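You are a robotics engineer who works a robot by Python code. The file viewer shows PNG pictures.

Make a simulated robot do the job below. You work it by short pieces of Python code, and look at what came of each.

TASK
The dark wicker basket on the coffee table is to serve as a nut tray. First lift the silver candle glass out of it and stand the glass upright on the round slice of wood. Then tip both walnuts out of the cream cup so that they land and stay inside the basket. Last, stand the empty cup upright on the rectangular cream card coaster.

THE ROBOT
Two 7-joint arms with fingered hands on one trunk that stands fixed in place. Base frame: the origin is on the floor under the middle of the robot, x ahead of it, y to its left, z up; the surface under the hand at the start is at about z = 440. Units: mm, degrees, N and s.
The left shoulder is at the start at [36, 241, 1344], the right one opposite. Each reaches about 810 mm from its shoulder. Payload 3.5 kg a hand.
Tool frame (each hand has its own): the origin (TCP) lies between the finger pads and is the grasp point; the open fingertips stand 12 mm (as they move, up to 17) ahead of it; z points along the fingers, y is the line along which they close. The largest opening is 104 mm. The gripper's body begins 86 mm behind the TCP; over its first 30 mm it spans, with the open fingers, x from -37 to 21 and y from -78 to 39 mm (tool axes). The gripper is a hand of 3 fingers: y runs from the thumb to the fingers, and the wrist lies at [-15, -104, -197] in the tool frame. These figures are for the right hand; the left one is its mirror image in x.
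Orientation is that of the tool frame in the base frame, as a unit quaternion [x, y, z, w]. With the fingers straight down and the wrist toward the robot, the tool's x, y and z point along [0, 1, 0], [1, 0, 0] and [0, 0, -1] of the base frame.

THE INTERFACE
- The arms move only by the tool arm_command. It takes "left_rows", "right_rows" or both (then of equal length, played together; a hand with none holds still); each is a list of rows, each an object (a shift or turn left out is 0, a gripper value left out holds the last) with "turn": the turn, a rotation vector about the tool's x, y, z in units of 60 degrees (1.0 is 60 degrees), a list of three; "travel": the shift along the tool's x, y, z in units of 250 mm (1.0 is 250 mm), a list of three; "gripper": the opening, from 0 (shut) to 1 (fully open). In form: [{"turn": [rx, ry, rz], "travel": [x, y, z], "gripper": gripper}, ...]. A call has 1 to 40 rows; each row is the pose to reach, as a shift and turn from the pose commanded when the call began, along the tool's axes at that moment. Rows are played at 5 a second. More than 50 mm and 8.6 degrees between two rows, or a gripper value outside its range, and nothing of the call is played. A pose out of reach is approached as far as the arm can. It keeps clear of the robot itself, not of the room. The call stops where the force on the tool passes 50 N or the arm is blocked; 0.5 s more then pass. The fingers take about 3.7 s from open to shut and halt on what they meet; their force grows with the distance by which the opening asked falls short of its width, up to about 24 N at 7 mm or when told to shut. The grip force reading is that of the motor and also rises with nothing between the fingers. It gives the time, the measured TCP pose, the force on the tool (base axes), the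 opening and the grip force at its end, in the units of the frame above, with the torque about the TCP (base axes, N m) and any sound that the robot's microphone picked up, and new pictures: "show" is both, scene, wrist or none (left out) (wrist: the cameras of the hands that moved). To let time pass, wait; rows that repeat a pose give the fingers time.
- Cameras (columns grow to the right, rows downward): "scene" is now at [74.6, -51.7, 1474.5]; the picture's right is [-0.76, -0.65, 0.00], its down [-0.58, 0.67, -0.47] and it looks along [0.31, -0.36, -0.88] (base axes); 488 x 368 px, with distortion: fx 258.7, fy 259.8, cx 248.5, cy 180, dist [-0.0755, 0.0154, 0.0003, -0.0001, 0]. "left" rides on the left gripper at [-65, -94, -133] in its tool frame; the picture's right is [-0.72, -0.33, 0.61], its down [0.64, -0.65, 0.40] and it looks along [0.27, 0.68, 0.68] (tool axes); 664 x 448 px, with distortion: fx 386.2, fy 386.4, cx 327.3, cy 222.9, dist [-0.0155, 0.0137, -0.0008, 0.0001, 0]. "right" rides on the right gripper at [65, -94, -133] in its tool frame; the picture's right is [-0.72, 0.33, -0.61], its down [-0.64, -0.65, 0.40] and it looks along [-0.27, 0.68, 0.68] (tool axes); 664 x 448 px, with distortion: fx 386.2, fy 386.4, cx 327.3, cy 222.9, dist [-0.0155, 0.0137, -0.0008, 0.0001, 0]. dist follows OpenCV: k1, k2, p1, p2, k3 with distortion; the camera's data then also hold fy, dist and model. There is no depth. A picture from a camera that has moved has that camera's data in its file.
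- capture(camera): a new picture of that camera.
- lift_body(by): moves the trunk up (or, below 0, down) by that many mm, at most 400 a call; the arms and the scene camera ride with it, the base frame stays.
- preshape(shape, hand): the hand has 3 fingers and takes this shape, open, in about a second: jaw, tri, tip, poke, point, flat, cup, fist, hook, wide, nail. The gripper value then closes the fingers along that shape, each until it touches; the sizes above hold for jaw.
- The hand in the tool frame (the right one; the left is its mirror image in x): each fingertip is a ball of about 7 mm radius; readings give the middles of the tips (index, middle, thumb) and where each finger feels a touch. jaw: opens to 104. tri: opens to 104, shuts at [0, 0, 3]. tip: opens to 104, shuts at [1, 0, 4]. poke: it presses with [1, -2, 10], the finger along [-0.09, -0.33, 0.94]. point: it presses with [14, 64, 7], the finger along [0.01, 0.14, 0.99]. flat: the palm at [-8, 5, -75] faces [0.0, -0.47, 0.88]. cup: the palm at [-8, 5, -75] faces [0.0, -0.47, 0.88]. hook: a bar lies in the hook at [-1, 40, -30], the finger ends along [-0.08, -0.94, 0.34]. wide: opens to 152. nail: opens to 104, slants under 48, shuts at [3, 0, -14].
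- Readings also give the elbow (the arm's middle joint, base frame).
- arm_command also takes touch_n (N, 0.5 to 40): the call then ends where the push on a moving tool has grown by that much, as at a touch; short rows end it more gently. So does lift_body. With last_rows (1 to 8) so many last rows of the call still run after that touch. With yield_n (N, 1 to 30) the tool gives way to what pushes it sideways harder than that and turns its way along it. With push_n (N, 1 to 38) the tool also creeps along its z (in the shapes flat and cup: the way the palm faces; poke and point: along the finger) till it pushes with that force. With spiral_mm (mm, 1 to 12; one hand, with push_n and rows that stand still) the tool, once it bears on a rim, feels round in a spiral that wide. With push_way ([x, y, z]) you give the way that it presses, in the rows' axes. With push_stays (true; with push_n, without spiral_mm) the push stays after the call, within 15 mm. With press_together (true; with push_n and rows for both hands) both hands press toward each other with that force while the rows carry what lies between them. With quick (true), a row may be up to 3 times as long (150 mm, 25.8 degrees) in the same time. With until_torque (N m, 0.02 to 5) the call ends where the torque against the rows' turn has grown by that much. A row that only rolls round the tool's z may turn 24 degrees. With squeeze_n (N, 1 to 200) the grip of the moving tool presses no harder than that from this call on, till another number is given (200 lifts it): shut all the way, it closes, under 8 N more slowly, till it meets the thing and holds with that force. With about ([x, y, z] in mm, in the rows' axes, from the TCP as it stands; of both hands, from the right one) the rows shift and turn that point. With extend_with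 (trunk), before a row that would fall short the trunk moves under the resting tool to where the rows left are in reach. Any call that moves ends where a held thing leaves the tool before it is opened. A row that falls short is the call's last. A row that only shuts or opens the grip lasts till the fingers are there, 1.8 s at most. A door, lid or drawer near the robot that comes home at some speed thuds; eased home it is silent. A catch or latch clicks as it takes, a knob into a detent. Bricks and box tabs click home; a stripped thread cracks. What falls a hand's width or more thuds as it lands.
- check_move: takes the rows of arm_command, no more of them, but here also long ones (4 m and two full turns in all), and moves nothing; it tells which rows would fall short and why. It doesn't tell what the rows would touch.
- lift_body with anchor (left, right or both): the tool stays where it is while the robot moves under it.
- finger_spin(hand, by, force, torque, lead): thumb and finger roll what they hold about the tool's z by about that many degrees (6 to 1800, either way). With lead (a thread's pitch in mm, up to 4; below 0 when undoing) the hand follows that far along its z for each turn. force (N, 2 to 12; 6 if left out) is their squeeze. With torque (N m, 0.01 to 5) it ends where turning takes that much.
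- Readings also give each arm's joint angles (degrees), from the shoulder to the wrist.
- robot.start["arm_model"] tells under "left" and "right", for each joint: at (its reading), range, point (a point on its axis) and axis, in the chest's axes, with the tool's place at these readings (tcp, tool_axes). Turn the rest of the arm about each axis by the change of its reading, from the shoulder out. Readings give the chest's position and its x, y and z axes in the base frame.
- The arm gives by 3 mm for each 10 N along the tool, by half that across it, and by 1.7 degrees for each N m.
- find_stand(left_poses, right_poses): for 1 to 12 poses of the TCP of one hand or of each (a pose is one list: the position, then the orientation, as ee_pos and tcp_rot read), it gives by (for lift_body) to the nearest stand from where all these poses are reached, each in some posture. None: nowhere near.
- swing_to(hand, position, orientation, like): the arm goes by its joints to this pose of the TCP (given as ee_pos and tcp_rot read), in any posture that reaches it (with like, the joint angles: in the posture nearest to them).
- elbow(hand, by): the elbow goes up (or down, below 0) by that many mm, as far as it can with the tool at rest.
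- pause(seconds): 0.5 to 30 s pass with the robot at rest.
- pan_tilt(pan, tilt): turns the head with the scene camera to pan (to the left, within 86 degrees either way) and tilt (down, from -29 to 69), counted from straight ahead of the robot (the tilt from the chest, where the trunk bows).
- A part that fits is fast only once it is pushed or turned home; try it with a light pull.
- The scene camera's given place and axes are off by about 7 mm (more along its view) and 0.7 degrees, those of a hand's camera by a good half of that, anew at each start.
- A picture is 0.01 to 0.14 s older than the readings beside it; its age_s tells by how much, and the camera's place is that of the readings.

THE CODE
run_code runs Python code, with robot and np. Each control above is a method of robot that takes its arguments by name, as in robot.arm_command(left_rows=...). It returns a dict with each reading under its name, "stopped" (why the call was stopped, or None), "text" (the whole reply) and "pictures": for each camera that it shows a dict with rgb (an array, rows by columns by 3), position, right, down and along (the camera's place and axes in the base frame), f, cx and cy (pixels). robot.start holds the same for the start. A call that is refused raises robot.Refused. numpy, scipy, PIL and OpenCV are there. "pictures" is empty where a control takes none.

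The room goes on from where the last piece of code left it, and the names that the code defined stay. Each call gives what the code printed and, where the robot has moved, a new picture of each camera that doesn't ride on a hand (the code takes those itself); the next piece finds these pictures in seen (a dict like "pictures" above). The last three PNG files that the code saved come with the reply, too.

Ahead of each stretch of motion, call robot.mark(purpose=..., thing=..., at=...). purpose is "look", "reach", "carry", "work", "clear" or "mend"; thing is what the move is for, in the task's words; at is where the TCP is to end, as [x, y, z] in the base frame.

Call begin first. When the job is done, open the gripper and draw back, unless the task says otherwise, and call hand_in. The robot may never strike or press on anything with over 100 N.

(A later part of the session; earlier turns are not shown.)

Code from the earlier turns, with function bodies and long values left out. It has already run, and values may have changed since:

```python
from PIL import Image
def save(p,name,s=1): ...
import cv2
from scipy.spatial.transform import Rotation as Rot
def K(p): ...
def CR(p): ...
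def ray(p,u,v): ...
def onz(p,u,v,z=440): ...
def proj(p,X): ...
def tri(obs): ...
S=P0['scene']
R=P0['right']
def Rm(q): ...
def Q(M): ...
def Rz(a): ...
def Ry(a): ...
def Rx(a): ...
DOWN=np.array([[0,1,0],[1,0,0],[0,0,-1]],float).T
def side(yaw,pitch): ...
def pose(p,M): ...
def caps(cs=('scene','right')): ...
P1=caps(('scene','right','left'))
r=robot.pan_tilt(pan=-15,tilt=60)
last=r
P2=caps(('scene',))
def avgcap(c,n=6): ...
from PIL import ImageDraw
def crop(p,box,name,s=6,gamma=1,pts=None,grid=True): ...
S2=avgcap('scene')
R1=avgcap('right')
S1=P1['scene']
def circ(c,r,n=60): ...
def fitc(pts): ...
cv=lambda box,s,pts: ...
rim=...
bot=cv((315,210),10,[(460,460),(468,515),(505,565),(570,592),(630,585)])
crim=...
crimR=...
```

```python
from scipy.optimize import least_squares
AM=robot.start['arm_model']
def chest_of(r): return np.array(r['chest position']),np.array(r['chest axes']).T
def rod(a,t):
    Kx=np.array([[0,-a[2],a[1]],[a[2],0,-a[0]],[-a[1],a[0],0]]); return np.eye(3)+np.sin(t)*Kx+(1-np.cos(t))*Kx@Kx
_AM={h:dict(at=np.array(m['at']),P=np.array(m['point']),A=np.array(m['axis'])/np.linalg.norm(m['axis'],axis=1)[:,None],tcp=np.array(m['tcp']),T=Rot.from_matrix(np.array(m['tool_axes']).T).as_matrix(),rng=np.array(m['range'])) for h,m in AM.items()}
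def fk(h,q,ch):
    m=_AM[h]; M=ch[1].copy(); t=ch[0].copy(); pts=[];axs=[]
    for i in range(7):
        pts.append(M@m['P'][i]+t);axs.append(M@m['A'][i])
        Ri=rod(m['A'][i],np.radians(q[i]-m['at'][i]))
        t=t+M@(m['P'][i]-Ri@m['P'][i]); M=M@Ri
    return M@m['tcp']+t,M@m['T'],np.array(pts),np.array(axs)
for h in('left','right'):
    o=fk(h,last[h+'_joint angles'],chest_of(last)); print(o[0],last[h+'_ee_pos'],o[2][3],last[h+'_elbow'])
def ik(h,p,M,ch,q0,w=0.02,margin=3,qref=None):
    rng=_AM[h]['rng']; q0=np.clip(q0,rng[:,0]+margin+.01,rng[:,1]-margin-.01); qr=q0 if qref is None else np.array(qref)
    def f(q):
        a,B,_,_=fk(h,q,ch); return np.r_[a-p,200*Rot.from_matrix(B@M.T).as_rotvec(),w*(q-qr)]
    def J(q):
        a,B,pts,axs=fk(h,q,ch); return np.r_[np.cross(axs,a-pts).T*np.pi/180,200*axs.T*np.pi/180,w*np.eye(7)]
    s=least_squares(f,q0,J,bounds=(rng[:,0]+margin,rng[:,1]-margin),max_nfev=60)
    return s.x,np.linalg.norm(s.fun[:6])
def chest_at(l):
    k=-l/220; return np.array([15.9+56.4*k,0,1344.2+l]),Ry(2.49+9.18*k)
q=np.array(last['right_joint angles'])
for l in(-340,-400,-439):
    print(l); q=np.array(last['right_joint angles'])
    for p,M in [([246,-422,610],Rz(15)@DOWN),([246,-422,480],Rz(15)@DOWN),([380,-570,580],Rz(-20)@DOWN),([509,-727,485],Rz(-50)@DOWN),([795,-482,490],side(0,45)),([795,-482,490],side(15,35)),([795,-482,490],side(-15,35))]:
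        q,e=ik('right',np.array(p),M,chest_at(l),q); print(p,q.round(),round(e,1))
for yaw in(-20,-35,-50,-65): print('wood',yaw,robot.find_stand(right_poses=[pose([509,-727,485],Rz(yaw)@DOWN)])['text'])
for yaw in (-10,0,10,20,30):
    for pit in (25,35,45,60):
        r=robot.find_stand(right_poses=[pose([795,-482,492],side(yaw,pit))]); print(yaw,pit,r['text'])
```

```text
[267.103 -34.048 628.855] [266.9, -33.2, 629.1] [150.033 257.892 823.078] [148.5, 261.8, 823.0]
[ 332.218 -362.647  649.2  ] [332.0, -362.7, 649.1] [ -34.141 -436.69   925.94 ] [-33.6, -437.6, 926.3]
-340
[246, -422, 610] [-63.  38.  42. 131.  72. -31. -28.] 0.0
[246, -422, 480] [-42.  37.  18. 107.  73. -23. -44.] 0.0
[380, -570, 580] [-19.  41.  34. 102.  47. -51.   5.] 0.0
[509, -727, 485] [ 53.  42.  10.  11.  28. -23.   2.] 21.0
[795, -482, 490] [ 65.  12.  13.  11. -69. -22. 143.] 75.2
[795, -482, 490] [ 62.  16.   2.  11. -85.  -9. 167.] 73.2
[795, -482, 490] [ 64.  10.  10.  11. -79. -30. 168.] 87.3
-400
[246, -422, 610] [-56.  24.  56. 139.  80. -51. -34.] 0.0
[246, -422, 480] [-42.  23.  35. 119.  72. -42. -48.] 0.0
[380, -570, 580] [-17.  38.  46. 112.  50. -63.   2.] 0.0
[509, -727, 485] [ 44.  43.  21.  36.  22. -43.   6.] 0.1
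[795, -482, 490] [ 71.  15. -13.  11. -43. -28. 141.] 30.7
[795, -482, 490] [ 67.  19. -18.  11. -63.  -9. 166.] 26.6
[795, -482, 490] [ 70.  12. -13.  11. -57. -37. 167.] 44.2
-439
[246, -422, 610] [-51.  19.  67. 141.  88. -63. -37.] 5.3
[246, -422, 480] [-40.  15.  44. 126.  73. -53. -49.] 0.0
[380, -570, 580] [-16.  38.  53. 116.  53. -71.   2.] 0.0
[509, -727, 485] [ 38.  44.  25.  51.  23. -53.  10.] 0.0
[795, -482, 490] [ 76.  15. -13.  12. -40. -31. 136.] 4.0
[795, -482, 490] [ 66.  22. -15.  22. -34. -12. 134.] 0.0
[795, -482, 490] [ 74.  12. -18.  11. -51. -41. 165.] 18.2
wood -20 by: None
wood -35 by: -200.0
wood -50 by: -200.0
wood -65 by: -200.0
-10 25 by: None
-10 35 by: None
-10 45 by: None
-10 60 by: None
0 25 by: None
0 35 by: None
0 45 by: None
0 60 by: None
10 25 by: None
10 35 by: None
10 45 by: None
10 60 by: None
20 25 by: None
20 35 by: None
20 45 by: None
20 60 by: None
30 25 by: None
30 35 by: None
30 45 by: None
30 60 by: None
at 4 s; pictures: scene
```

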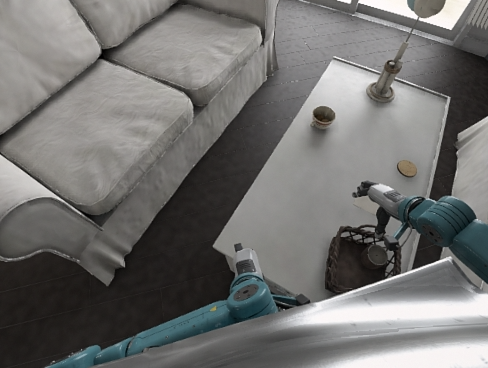

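```python
from scipy.interpolate import CubicSpline,PchipInterpolator
from scipy.spatial.transform import RotationSpline,Slerp
def state():
    global last
    return last
def cur(h,r=None):
    r=r or last; return np.array(r[h+'_ee_pos'],float),Rm(r[h+'_tcp_rot'])
def path(start,wps,step=35,ang=6.5,n=None):
    ps=np.array([start[0]]+[w[0] for w in wps],float); Rs=Rot.from_matrix([start[1]]+[w[1] for w in wps])
    d=[max(np.linalg.norm(ps[i+1]-ps[i])/step,np.degrees((Rs[i].inv()*Rs[i+1]).magnitude())/ang,1e-3) for i in range(len(wps))]
    s=np.r_[0,np.cumsum(d)]
    fp=PchipInterpolator(s,ps); fr=RotationSpline(s,Rs) if False else Slerp(s,Rs)
    N=n or int(np.ceil(s[-1]))+2
    while True:
        v=np.minimum(1,np.minimum(np.arange(1,N+1),np.arange(N,0,-1))/3); t=np.minimum(np.cumsum(v)/v.sum()*s[-1],s[-1])
        out=[(fp(x),fr(x).as_matrix()) for x in t]
        al=[start]+out
        ok=all(np.linalg.norm(al[i+1][0]-al[i][0])<min(48,step*1.35) and np.degrees(Rot.from_matrix(al[i][1].T@al[i+1][1]).magnitude())<8.3 for i in range(N))
        if ok or n: return out
        N+=1
def rows(start,poses,grip=None):
    out=[]
    for i,(p,M) in enumerate(poses):
        d={'travel':(start[1].T@(np.array(p)-start[0])/250).tolist(),'turn':(np.degrees(Rot.from_matrix(start[1].T@M).as_rotvec())/60).tolist()}
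        if grip is not None:
            g=grip[i] if hasattr(grip,'__len__') else grip
            if g is not None: d['gripper']=float(g)
        out.append(d)
    return out
def brief(r,h='right'):
    print('t',r['time'],'stopped',r['stopped'])
    for ln in r['text'].split('\n'):
        if not ln.startswith(('left_' if h=='right' else 'zzz','time','head')): print('  ',ln)
print('sofa',onz(S2,109,285,0),onz(S2,100,215,480),onz(S2,35,198,650),onz(S2,5,260,650))
sl=cur('left'); sr=cur('right')
pl=path(sl,[([390,90,850],DOWN)]); pr=path(sr,[([246,-422,640],Rz(15)@DOWN)],n=len(pl))
rl=rows(sl,pl); rr=rows(sr,pr,0.8)
print(len(pl),robot.check_move(left_rows=rl,right_rows=rr)['text'])
q,e=ik('left',np.array([390,90,850]),DOWN,chest_of(last),last['left_joint angles']);print(q,e)
q,e=ik('left',np.array([390,90,631]),DOWN,chest_at(-439),q);print(q,e,fk('left',q,chest_at(-439))[2])
```

```text
sofa [495.979 567.      0.   ] [601.575 369.714 480.   ] [604.053 464.577 650.   ] [446.221 517.051 650.   ]
11 left hand would fall short: row 1, 2, 3, 4, 5, 6, 7, 8, 9, 10, 11 (row 1: the arm would meet the robot's body; short by 9.0 mm and 0.0 degrees; another posture of the arm reaches the last pose; with extend_with the robot looks for a place from which the rows are in reach)
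left fingertips at the last pose, as now bent (base frame): [[449.0, 84.0, 847.0], [450.0, 101.0, 846.0], [332.0, 90.0, 848.0]]
right fingertips at the last pose, as now bent (base frame): [[301.0, -401.0, 637.0], [306.0, -417.0, 636.0], [189.0, -437.0, 638.0]]
[  13.805  -10.51   -31.824  141.     -27.652 -112.      11.358] 1.5177869156472208
[  14.788  -18.426  -40.228  141.     -45.244 -112.       5.738] 31.823147308073676 [[147.139 173.5   898.095]
 [147.139 240.5   898.095]
 [138.122 211.892 812.7  ]
 [139.545 127.597 617.102]
 [205.839  95.728 674.947]
 [313.522  69.233 828.388]
 [343.636  74.076 782.722]]
at 4 s; pictures: scene
```

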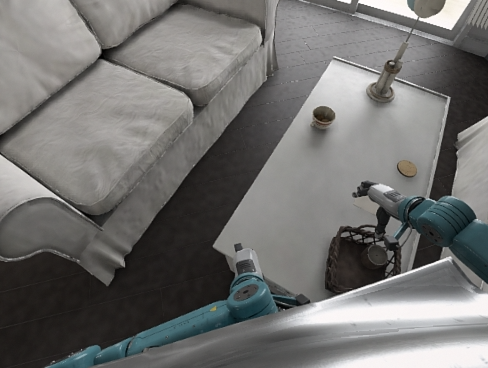

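```python
for tgt,M in [([480,40,820],Ry(-35)@DOWN),([480,0,820],Rz(-20)@Ry(-35)@DOWN),([460,-20,820],Rz(-30)@Ry(-30)@DOWN),([500,60,820],Rz(-15)@Ry(-40)@DOWN)]:
    pl=path(sl,[(tgt,M)]); rl=rows(sl,pl)
    print(tgt,len(pl),robot.check_move(left_rows=rl)['text'])
    q,e=ik('left',np.array(tgt),M,chest_of(last),last['left_joint angles']);print(q,e)
    q,e=ik('left',np.array(tgt)-[0,0,219],M,chest_at(-439),q);print(q,e,fk('left',q,chest_at(-439))[2][[3,5]])
```

```text
[480, 40, 820] 11 left hand would fall short: row 1, 2, 3, 4, 5, 6, 7, 8, 9, 10, 11 (row 1: the arm would meet the robot's body; short by 10.0 mm and 1.0 degrees; another posture of the arm reaches the last pose; with extend_with the robot looks for a place from which the rows are in reach)
left fingertips at the last pose, as now bent (base frame): [[530.0, 34.0, 850.0], [532.0, 51.0, 850.0], [434.0, 40.0, 784.0]]
[ 41.231  22.079 -76.143 122.362 -36.075 -90.121  73.977] 0.003001662839502608
[ 42.658  21.465 -78.602 129.305 -45.133 -94.734  70.204] 0.0018510833958731935 [[260.69  324.644 630.163]
 [281.393  55.14  702.654]]
[480, 0, 820] 11 left hand would fall short: row 1, 2, 3, 4, 5, 6, 7, 8, 9, 10, 11 (row 1: the arm would meet the robot's body; short by 9.0 mm and 1.0 degrees; another posture of the arm reaches the last pose; with extend_with the robot looks for a place from which the rows are in reach)
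left fingertips at the last pose, as now bent (base frame): [[525.0, -22.0, 850.0], [532.0, -7.0, 850.0], [437.0, 16.0, 784.0]]
[ 44.995  27.864 -76.735 123.257 -26.32  -69.525  70.269] 0.006465221238582194
[ 45.689  27.499 -77.652 130.996 -33.928 -74.776  66.349] 0.0019462260132166902 [[270.706 354.849 646.267]
 [298.549  82.156 702.653]]
[460, -20, 820] 10 left hand would fall short: row 1, 2, 3, 4, 5, 6, 7, 8, 9, 10 (row 1: the arm would meet the robot's body; short by 10.0 mm and 2.0 degrees; another posture of the arm reaches the last pose; with extend_with the robot looks for a place from which the rows are in reach)
left fingertips at the last pose, as now bent (base frame): [[503.0, -51.0, 846.0], [513.0, -37.0, 845.0], [418.0, 5.0, 788.0]]
[ 48.326  29.057 -76.902 125.413 -13.946 -64.642  63.225] 0.008946412795603995
[ 48.965  28.405 -77.557 133.508 -21.413 -71.047  59.829] 0.0023201774742598697 [[284.062 359.278 655.39 ]
 [303.9    87.611 719.574]]
[500, 60, 820] 12 left hand would fall short: row 1, 2, 3, 4, 5, 6, 7, 8, 9, 10, 11, 12 (row 1: the arm would meet the robot's body; short by 8.0 mm and 1.0 degrees; another posture of the arm reaches the last pose; with extend_with the robot looks for a place from which the rows are in reach)
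left fingertips at the last pose, as now bent (base frame): [[544.0, 42.0, 854.0], [550.0, 58.0, 854.0], [458.0, 71.0, 780.0]]
[ 42.095  36.67  -74.475 124.235 -34.198 -65.383  77.965] 0.008251817930099645
[ 42.362  37.348 -74.508 132.349 -41.38  -69.827  74.372] 0.0016952393552458426 [[248.517 401.434 662.331]
 [304.251 128.125 684.958]]
at 4 s; pictures: scene
```

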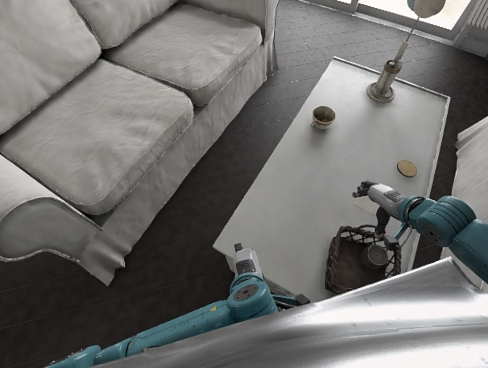

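```python
for d in [(0,0,0),(10,0,0),(25,0,0),(45,0,0),(30,20,0),(30,0,20),(30,10,25),(0,30,0),(30,-20,0),(30,0,-20)]:
    print(d,robot.check_move(left_rows=rows(sl,[(sl[0]+d,sl[1])]))['text'].split('\n')[0])
```

```text
(0, 0, 0) every row is in reach
(10, 0, 0) every row is in reach
(25, 0, 0) every row is in reach
(45, 0, 0) every row is in reach
(30, 20, 0) every row is in reach
(30, 0, 20) every row is in reach
(30, 10, 25) every row is in reach
(0, 30, 0) left hand would fall short: row 1 (row 1: the arm would meet the robot's body; short by 26.0 mm and 0.0 degrees; the last pose is in reach with the trunk moved by 50.0 mm; with extend_with the robot looks for a place from which the rows are in reach)
(30, -20, 0) every row is in reach
(30, 0, -20) every row is in reach
at 4 s; pictures: scene
```

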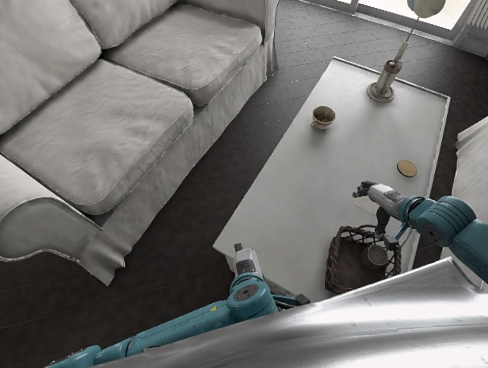

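```python
pl=path(sl,[(sl[0]+[60,0,15],sl[1]),([480,60,820],Rz(-15)@Ry(-30)@DOWN)]); rl=rows(sl,pl)
pr=path(sr,[([246,-422,640],Rz(15)@DOWN)],n=len(pl)); rr=rows(sr,pr,0.8)
c=robot.check_move(left_rows=rl,right_rows=rr)['text']; print(len(pl),c)
if 'fall short' not in c:
    robot.mark(purpose="reach",thing="silver candle glass",at=[246,-422,640])
    last=robot.arm_command(left_rows=rl,right_rows=rr); print(last['text'])
    R3=avgcap('right'); S3=avgcap('scene'); r3=last
    crop(R3,(0,0,664,448),'r.png',2,0.7); save(S3,'s.png',2)
```

```text
11 every row is in reach
left fingertips at the last pose, as now bent (base frame): [[529.0, 41.0, 846.0], [535.0, 57.0, 845.0], [432.0, 73.0, 788.0]]
right fingertips at the last pose, as now bent (base frame): [[301.0, -401.0, 637.0], [306.0, -417.0, 636.0], [189.0, -437.0, 638.0]]
time: 7.2
left_ee_pos: [480.9, 60.5, 819.4]
left_tcp_rot: [0.767, 0.589, 0.156, 0.204]
left_contact_force: [0.1, -0.2, 0.2]
left_ft_torque: [-0.01, -0.02, -0.02]
left_grip_width: 103.6
left_finger_force: 0.1
left_shape: jaw
left_fingertips: [[-6.0, 58.2, 2.9], [11.4, 59.5, 3.6], [-0.2, -58.8, 2.5]]
left_joint angles: [42.9, 35.2, -70.9, 129.1, -18.8, -72.8, 68.1]
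left_elbow: [238.0, 389.2, 902.3]
right_ee_pos: [246.1, -421.5, 639.6]
right_tcp_rot: [0.61, 0.792, 0.0, 0.002]
right_contact_force: [-0.2, 0.2, 0.1]
right_ft_torque: [0.01, 0.02, 0.01]
right_grip_width: 82.8
right_finger_force: 0.0
right_shape: jaw
right_fingertips: [[6.0, 48.0, 4.1], [-10.7, 48.5, 3.7], [0.3, -49.5, 3.9]]
right_joint angles: [-57.3, 58.5, 14.5, 113.9, 34.8, -10.4, 13.8]
right_elbow: [-42.0, -502.2, 1040.0]
left joints allow a turn about the tool's z of: [100.0, -90.0]
right joints allow a turn about the tool's z of: [70.0, -10.0]
trunk travel left (down, up): [-219.0, 535.0]
chest position: [71.9, -0.8, 1124.8]
chest axes: [[0.9795, 0.0, -0.2013], [0.0, 1.0, 0.0], [0.2013, 0.0001, 0.9795]]
head pan, tilt: [-15.1, 60.0]
at 7 s; pictures: scene, r.png, s.png
```

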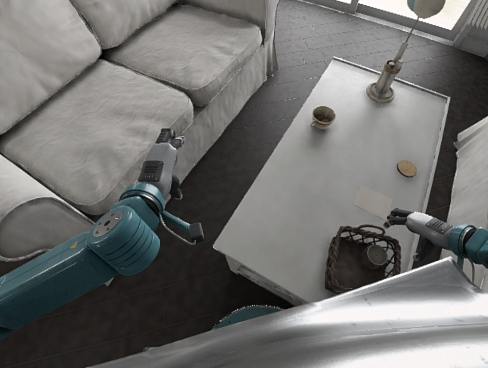

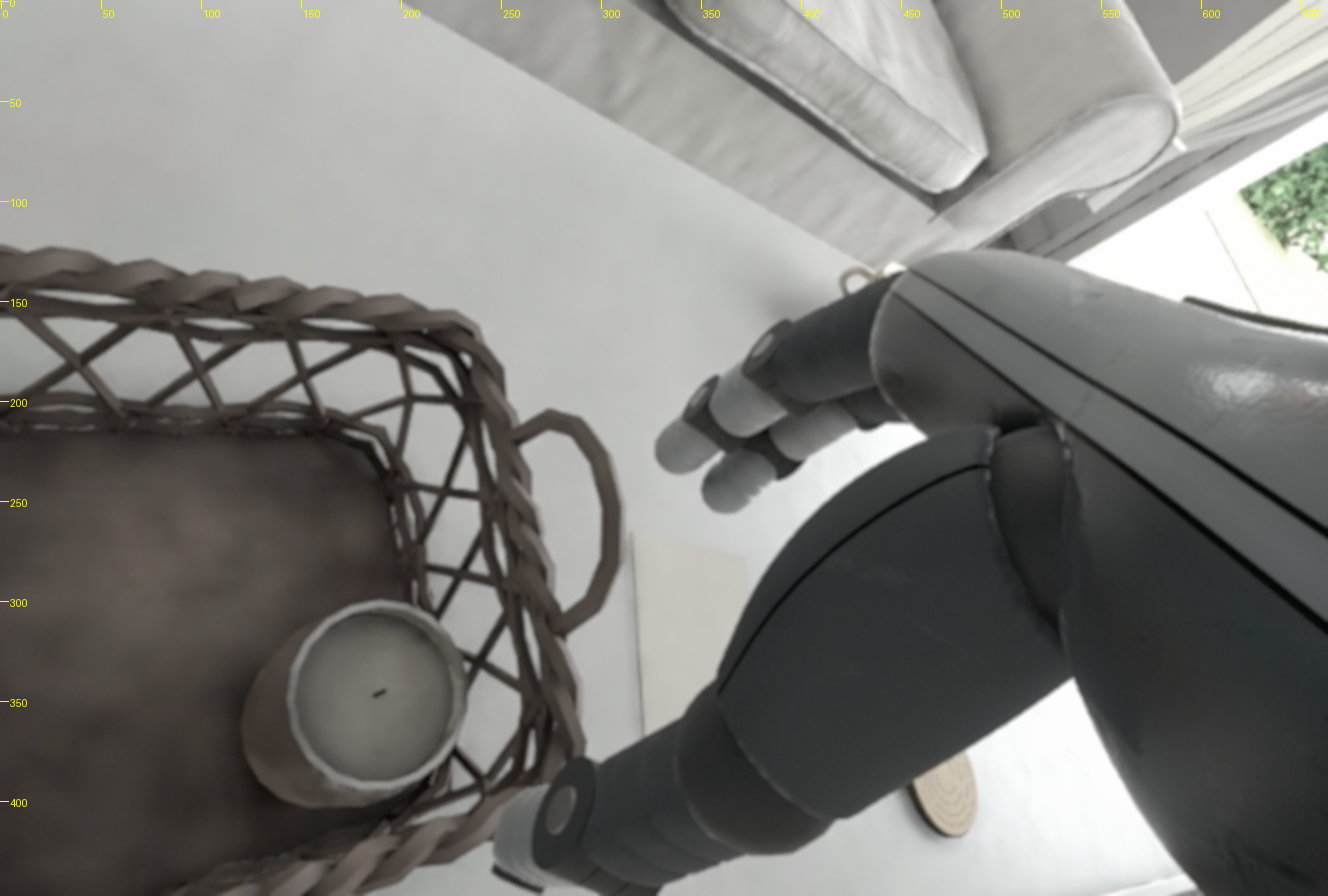

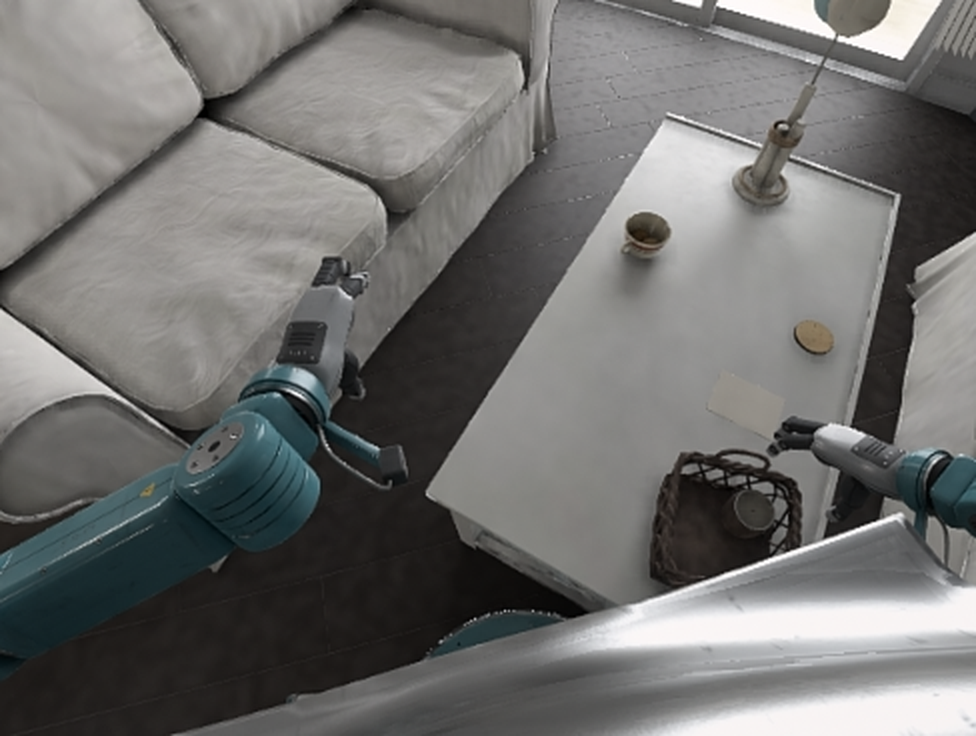

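```python
crop(R3,(100,260,330,448),'c1.png',5,0.6)
ft=np.array(r3['right_fingertips']); p,M=cur('right',r3); ftw=p+ft@M.T
print(proj(R3,ftw),proj(S3,ftw))
crop(R3,(170,120,400,300),'c2.png',5,0.6,pts=[(ftw,'red')])
crop(S3,(320,150,440,300),'c3.png',7,0.7,pts=[(ftw,'red')])
```

```text
[[337.954 223.152]
 [360.565 241.942]
 [266.668 407.692]] [[382.638 228.282]
 [387.235 224.876]
 [411.936 260.337]]
at 7 s; pictures: c1.png, c2.png, c3.png
```

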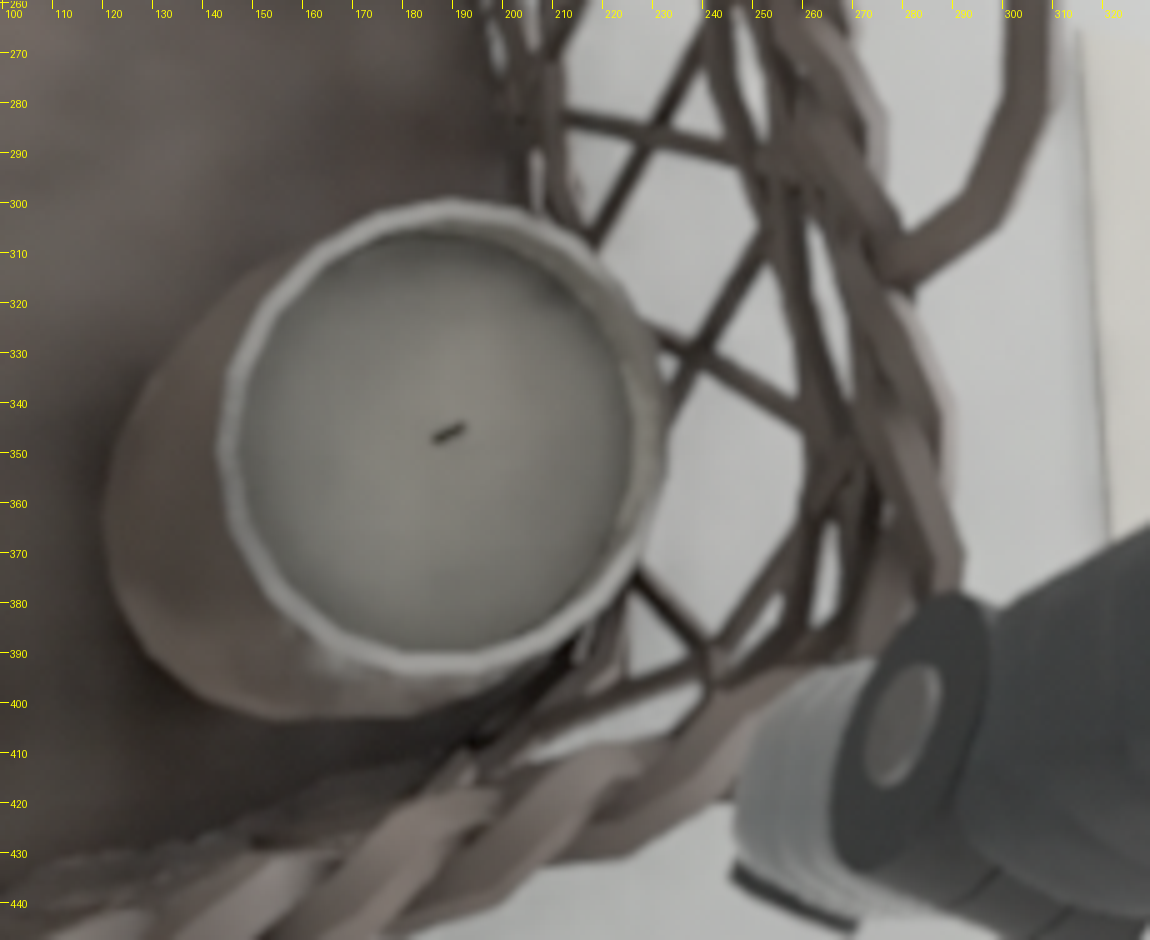

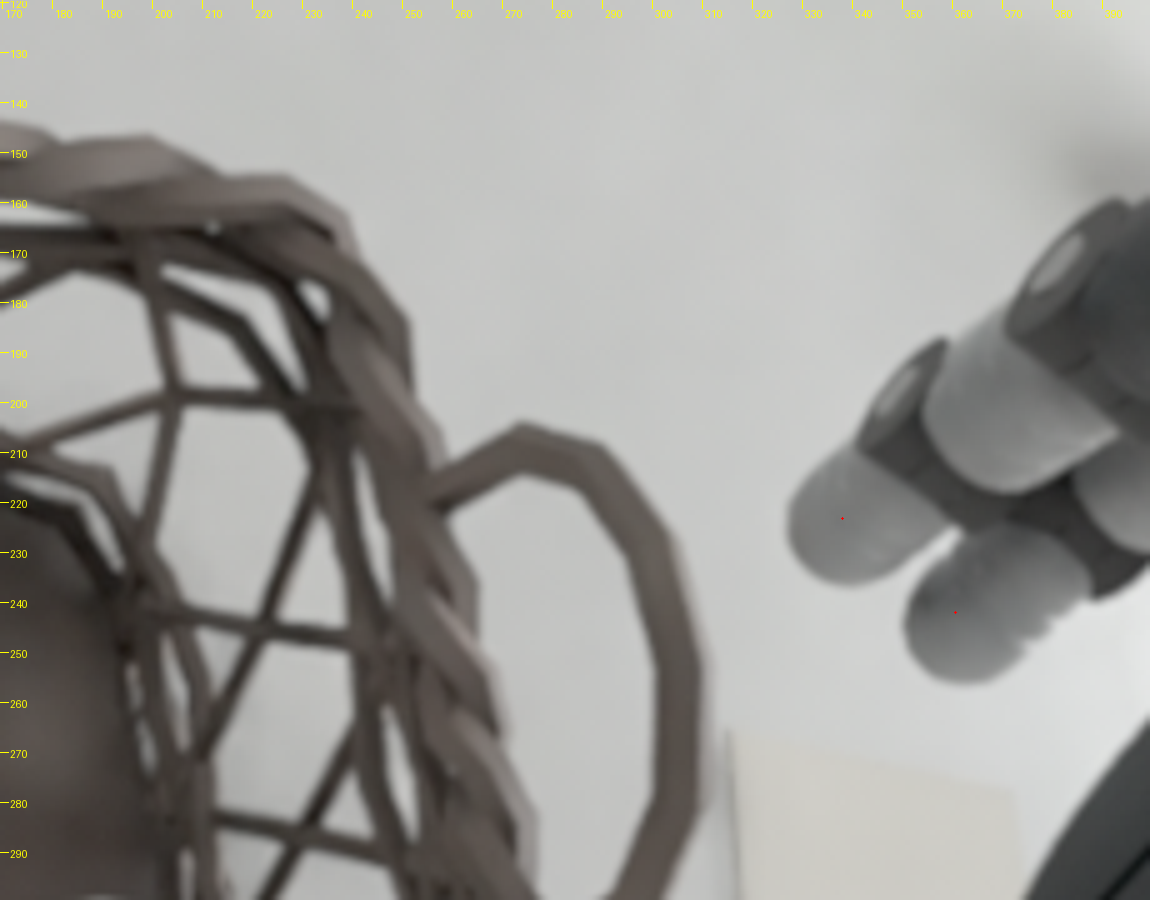

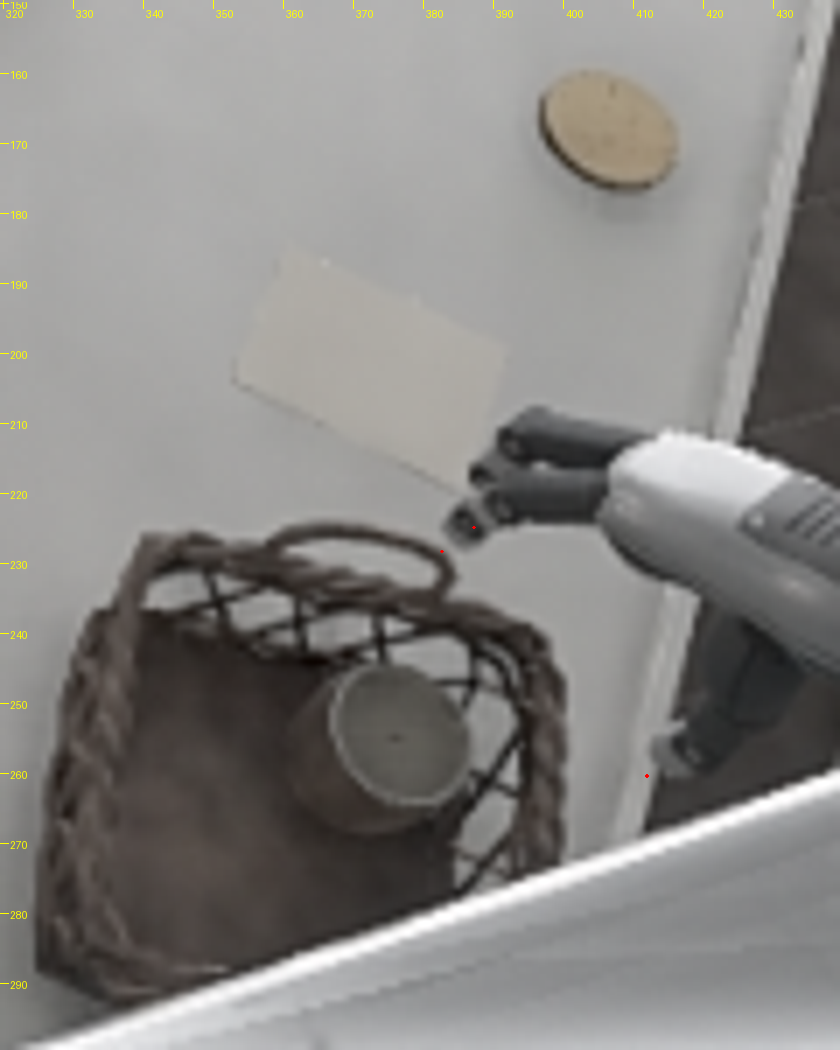

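```python
def corr(p,x):
    q=dict(p); C=Rot.from_matrix(CR(p)).as_matrix(); q['position']=np.array(p['position'])+C@x[:3]
    C2=C@Rot.from_rotvec(np.radians(x[3:])).as_matrix(); q['right'],q['down'],q['along']=C2.T; return q
cam=lambda p:0 if p['f']<300 else 1
c1=lambda box,s,x,y:cv(box,s,[(x,y)])[0]
F={
'coasterA':[(R,317/1.5-.2,541/1.5-.2),(R1,*c1((280,300),5,80,138)),(R3,*c1((170,120),5,730,732)),(S3,*c1((320,150),7,233,380)),(S1,264,164.5),(S,249,181)],
'coasterB':[(R,397/1.5-.2,524/1.5-.2),(R1,*c1((280,300),5,380,76)),(R3,*c1((170,120),5,1014,792)),(S3,*c1((320,150),7,288,243)),(S,248.5,165)],
'coasterC':[(R1,*c1((280,300),5,538,601)),(S3,*c1((320,150),7,508,347))],
'wick':[(R3,*c1((100,260),5,450,434)),(S3,*c1((320,150),7,396,738))],
'x1':[(R3,*c1((170,120),5,172,396)),(R1,*c1((0,280),4,625,200))],
'x2':[(R3,*c1((170,120),5,265,630)),(R1,*c1((0,280),4,765,407)),(S3,*c1((320,150),7,217,600)),(S1,*c1((250,95),7,185,677))],
'x3':[(R3,*c1((170,120),5,303,836)),(R1,*c1((0,280),4,848,593)),(S3,*c1((320,150),7,300,623)),(S1,*c1((250,95),7,253,653))],
'x4':[(R3,*c1((100,260),5,697,352)),(S3,*c1((320,150),7,381,637))],
'h1':[(R3,*c1((170,120),5,523,423)),(R1,*c1((0,280),4,1000,322))],
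'cor':[(R3,*c1((170,120),5,345,215)),(R1,*c1((0,280),4,758,76))],
'tFR':[(S,278,67.3),(S1,293.8,37.2),(S3,449.8,96.8),(R,760/1.5,567/1.5)],
'tFL':[(S,181.3,73),(S1,180.3,43.8),(S3,333.2,56.8)],
'tNL':[(S1,164.3,275.3),(S3,212.8,245.8)],
}
KN=[(S3,c1((320,150),7,463,530),ftw[0]),(S3,c1((320,150),7,672,752),ftw[2]),(R3,c1((170,120),5,850,523),ftw[0]),(R3,c1((170,120),5,964,624),ftw[1])]
def BA(F,KN,zs={'coasterA':441.5,'coasterB':441.5,'coasterC':441.5,'tNL':440}):
    names=list(F); X0=np.array([tri(F[n])[0] for n in names])
    def res(v):
        xs=[v[:6],v[6:12]]; X=v[13:].reshape(-1,3); o=[xs[0]/[4,4,7,.5,.5,.5],xs[1]/[2.5,2.5,4,.3,.3,.3],[v[12]/4]]
        for n,x in zip(names,X):
            for p,u,w in F[n]: o.append((proj(corr(p,xs[cam(p)]),x)[0]-[u,w])/(0.5 if cam(p)==0 else 1.0))
            if n in zs: o.append([(x[2]-zs[n]-v[12])/1])
        for p,uv,x in KN: o.append((proj(corr(p,xs[cam(p)]),x)[0]-uv)/(1 if cam(p)==0 else 1.5))
        return np.concatenate(o)
    s=least_squares(res,np.r_[np.zeros(13),X0.ravel()],loss='soft_l1')
    print('cams',s.x[:6],s.x[6:12],'dz',s.x[12],'rms',np.sqrt(np.mean(s.fun**2)),'max',np.abs(s.fun).max())
    PT=dict(zip(names,s.x[13:].reshape(-1,3)))
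    for n in names: print(n,PT[n].round(1))
    return [s.x[:6],s.x[6:12]],PT
XS,PT=BA(F,KN)
C=lambda p:corr(p,XS[cam(p)])
grim=cv((100,260),5,[(216,450),(226,372),(258,300),(310,248),(376,212),(450,197),(525,210),(590,245),(640,312),(668,400),(662,490),(632,570),(570,640),(495,670),(410,677),(325,650),(262,598),(226,525)])
for z in (495,500,505,510): print(z,fitc([onz(C(R3),*q,z) for q in grim]),fitc([onz(C(S2),*q,z) for q in rim]))
```

```text
cams [-5.541  2.903 -7.217 -0.157 -0.375  0.534] [-0.691 -0.989  0.422 -0.13   0.022  0.829] dz 2.328416135589082 rms 0.6359821760248586 max 2.762657327754421
coasterA [ 431.  -449.8  443.8]
coasterB [ 491.7 -514.6  444. ]
coasterC [ 407.1 -597.   443.8]
wick [ 242.2 -410.8  505.3]
x1 [ 336.  -329.2  493.5]
x2 [ 319.8 -370.   494.2]
x3 [ 301.7 -400.   493.3]
x4 [ 282.4 -429.2  495. ]
h1 [ 323.4 -372.8  572.8]
cor [ 344.9 -328.5  545.9]
tFR [  781.1 -1126.7   461.3]
tFL [1225.2 -751.9  427.5]
tNL [417.9  46.8 442.3]
495 (array([ 247.879, -412.091]), np.float64(32.44758504473482)) (array([ 244.72 , -420.558]), np.float64(29.33224767853008))
500 (array([ 245.9  , -411.528]), np.float64(31.859951824856285)) (array([ 244.214, -417.874]), np.float64(29.139829700143245))
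505 (array([ 243.922, -410.966]), np.float64(31.27231860497674)) (array([ 243.709, -415.191]), np.float64(28.94741172176123))
510 (array([ 241.943, -410.404]), np.float64(30.68468538509376)) (array([ 243.204, -412.507]), np.float64(28.75499374337907))
at 7 s; pictures: none, as the robot has not moved
```

```python
def rect(p,z,x0,x1,y0,y1,s=3,gamma=.6,marks=()):
    ys=np.arange(y1,y0,-1/s); xs=np.arange(x1,x0,-1/s); Y,X=np.meshgrid(ys,xs)
    W=np.c_[X.ravel(),Y.ravel(),np.full(X.size,z)]; Xc=(W-p['position'])@CR(p); n=Xc[:,:2]/Xc[:,2:]; r2=(n**2).sum(1,keepdims=True); d=p['dist']
    nd=n*(1+d[0]*r2+d[1]*r2**2)+np.c_[2*d[2]*n[:,0]*n[:,1]+d[3]*(r2[:,0]+2*n[:,0]**2),d[2]*(r2[:,0]+2*n[:,1]**2)+2*d[3]*n[:,0]*n[:,1]]
    uv=(nd*[p['f'],p['fy']]+[p['cx'],p['cy']]).reshape(X.shape+(2,)).astype(np.float32)
    a=cv2.remap(np.asarray(p['rgb'],np.float32),uv[...,0],uv[...,1],cv2.INTER_CUBIC)
    im=Image.fromarray((255*np.clip(a/255,0,1)**gamma).astype(np.uint8)); dr=ImageDraw.Draw(im)
    for y in range(int(np.ceil(y0/20)*20),int(y1),20): dr.line([(y1-y)*s,0,(y1-y)*s,6],fill='yellow');dr.text(((y1-y)*s-10,8),str(y),fill='yellow')
    for x in range(int(np.ceil(x0/20)*20),int(x1),20): dr.line([0,(x1-x)*s,6,(x1-x)*s],fill='yellow');dr.text((8,(x1-x)*s-5),str(x),fill='yellow')
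    for c,r,col in marks: dr.ellipse([(y1-c[1]-r)*s,(x1-c[0]-r)*s,(y1-c[1]+r)*s,(x1-c[0]+r)*s],outline=col)
    return im
def hcat(ims,name):
    o=Image.new('RGB',(sum(i.width for i in ims),max(i.height for i in ims)));x=0
    for i in ims:o.paste(i,(x,0));x+=i.width
    o.save(name)
G=np.array([242,-411,490.]); Mg=Rz(15)@DOWN
mk=[(G,30,'cyan'),(G,34,'cyan')]+[(G+Mg@t,7,'red') for t in ft]+[(G+Mg@np.array(t),9,'orange') for t in [(6,60,0),(-12,60,0),(0,-54,0)]]
hcat([rect(C(R3),538,140,380,-500,-250,2.5,marks=mk),rect(C(S3),538,140,380,-500,-230,2.5,marks=mk)],'c1.png')
hcat([rect(C(R3),494,140,380,-500,-250,2.5,marks=mk),rect(C(S3),494,140,380,-500,-230,2.5,marks=mk)],'c2.png')
crop(C(R3),(100,260,330,448),'c3.png',5,0.6,pts=[(circ([242,-411,512],30.3),'red'),(circ([242,-411,485],34),'cyan'),(circ([242,-411,460],34),'yellow'),(circ([242,-411,448],30),'lime')])
```

```text
at 7 s; pictures: c1.png, c2.png, c3.png
```

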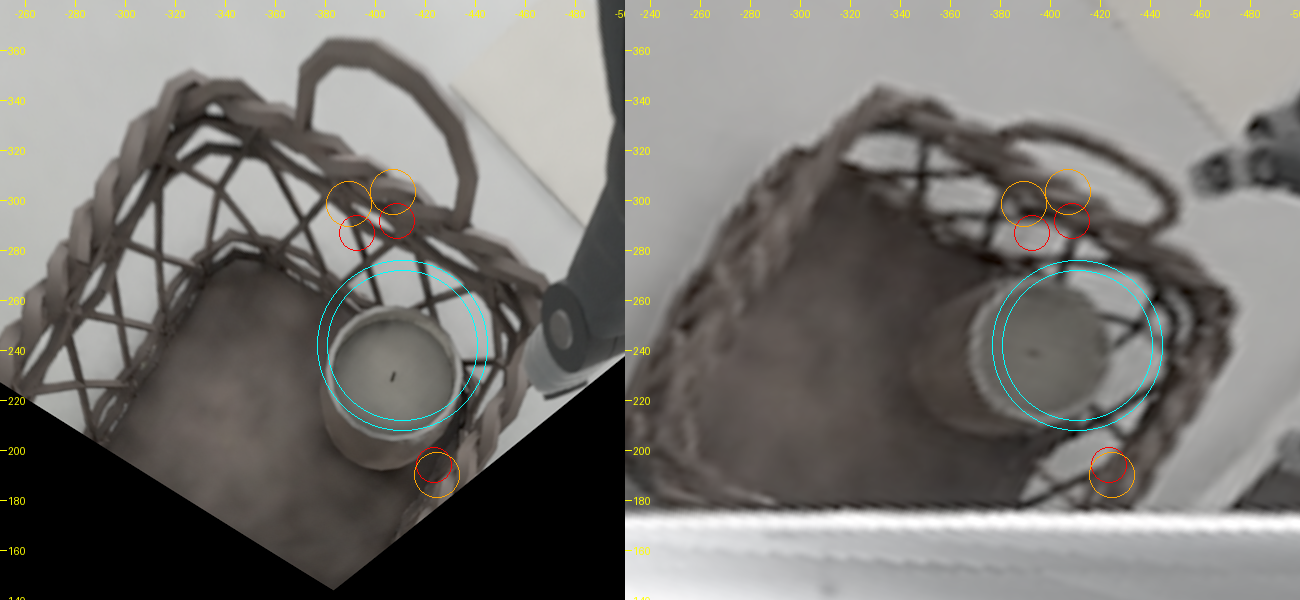

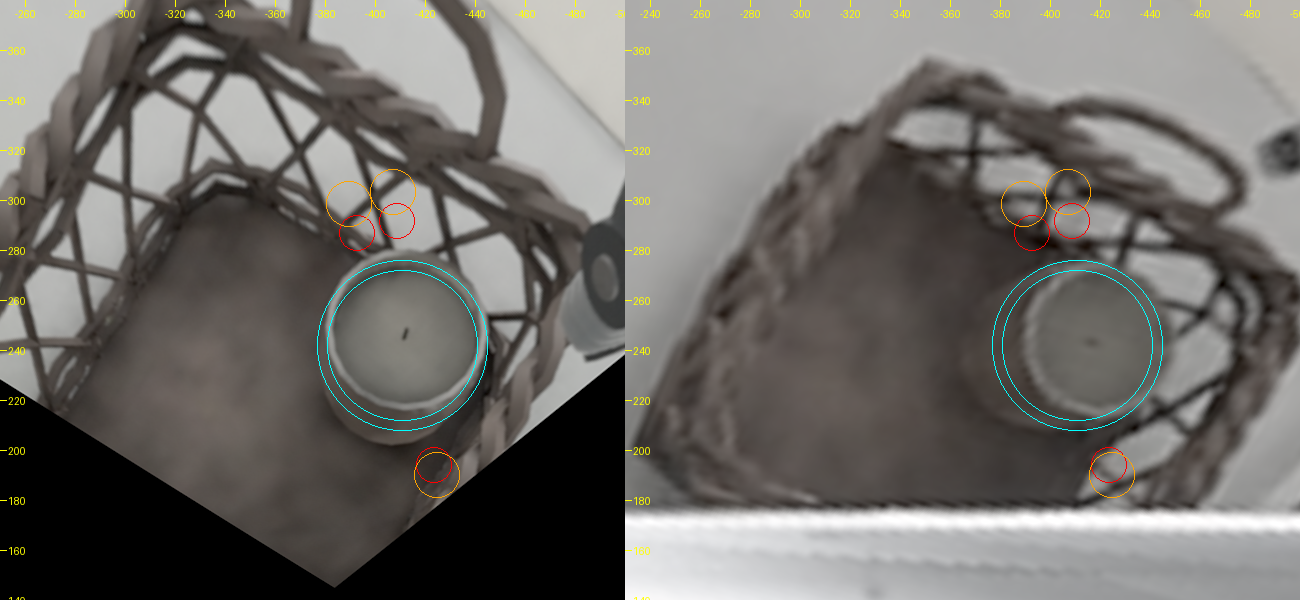

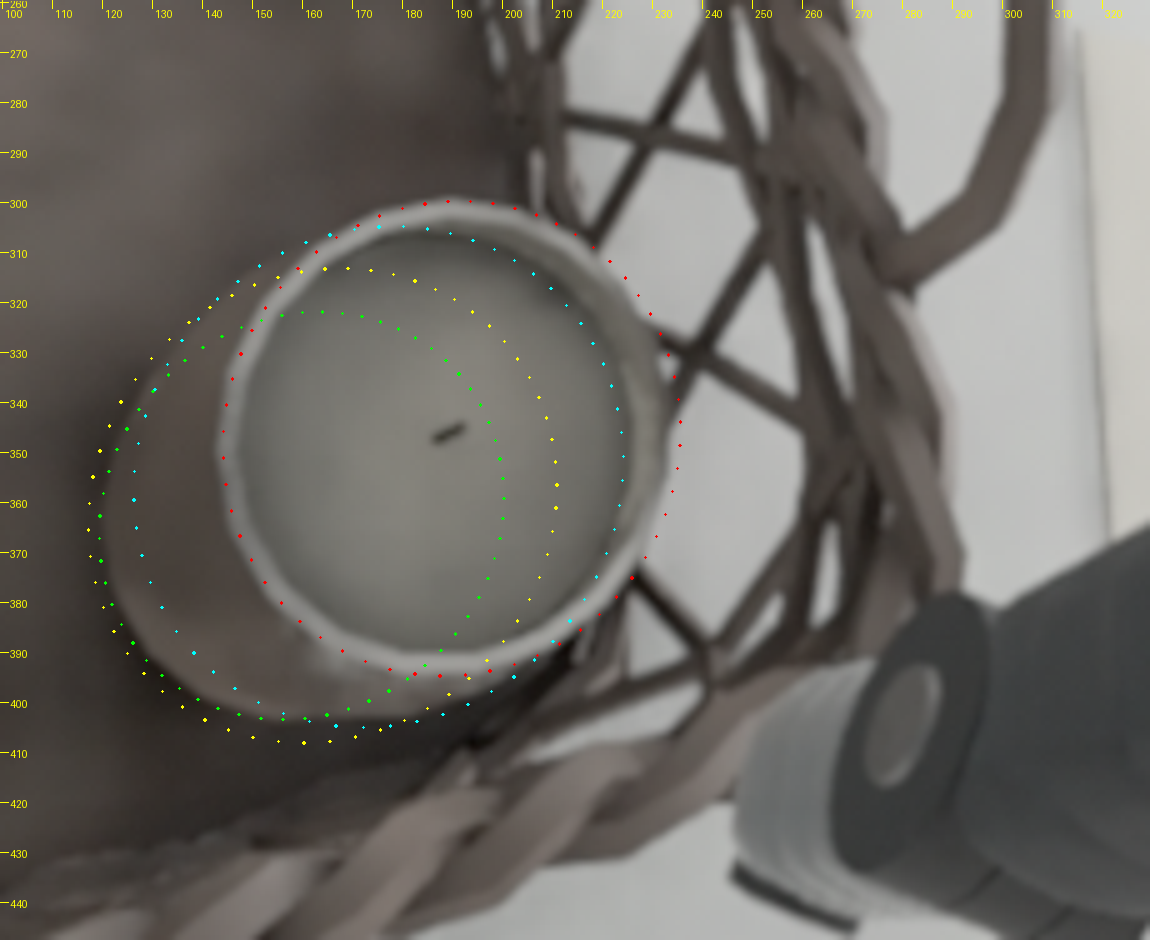

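```python
p3,M3=cur('right',r3)
def totool(X,r=r3):
    p,M=cur('right',r); return (np.array(X)-p)@M
def onx(pic,uv,x,r=r3):
    o,d=ray(C(pic),*uv); p,M=cur('right',r); o=(o-p)@M; d=d@M; return o+d*(x-o[0])/d[0]
for x in(12,14,16,18): print(x,'iDIP',onx(R3,(349,198),x),'iPIP',onx(R3,(381,172),x))
for x in(6,8,10): print(x,'tIP',onx(R3,(279.5,404.5),x))
for nm,uv,x in [('iDIP',(463,524),14),('iPIP',(503,510),17),('mDIP',(483,472),-4),('mPIP',(513,442),-3),('tIP',(686,750),9),('iMCP',(610,497),15),('mMCP',(625,447),-8)]:
    print(nm,onx(S3,c1((320,150),7,*uv),x))
crop(R3,(310,120,520,290),'c1.png',5,0.55)
crop(S3,(375,195,488,290),'c2.png',9,0.6)
```

```text
12 iDIP [12.    55.618 -7.343] iPIP [ 12.     59.633 -29.798]
14 iDIP [ 14.     50.119 -11.944] iPIP [ 14.     53.986 -33.57 ]
16 iDIP [ 16.     44.62  -16.546] iPIP [ 16.     48.338 -37.343]
18 iDIP [ 18.     39.121 -21.148] iPIP [ 18.     42.691 -41.115]
6 tIP [  6.    -51.534 -11.916]
8 tIP [  8.    -52.921 -15.907]
10 tIP [ 10.    -54.309 -19.897]
iDIP [14.    48.49  -9.052]
iPIP [ 17.     43.988 -37.67 ]
mDIP [ -4.     58.994 -13.018]
mPIP [ -3.     60.269 -39.648]
tIP [  9.    -50.851 -15.534]
iMCP [ 15.     27.761 -83.687]
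mMCP [ -8.     37.421 -76.299]
at 7 s; pictures: c1.png, c2.png
```

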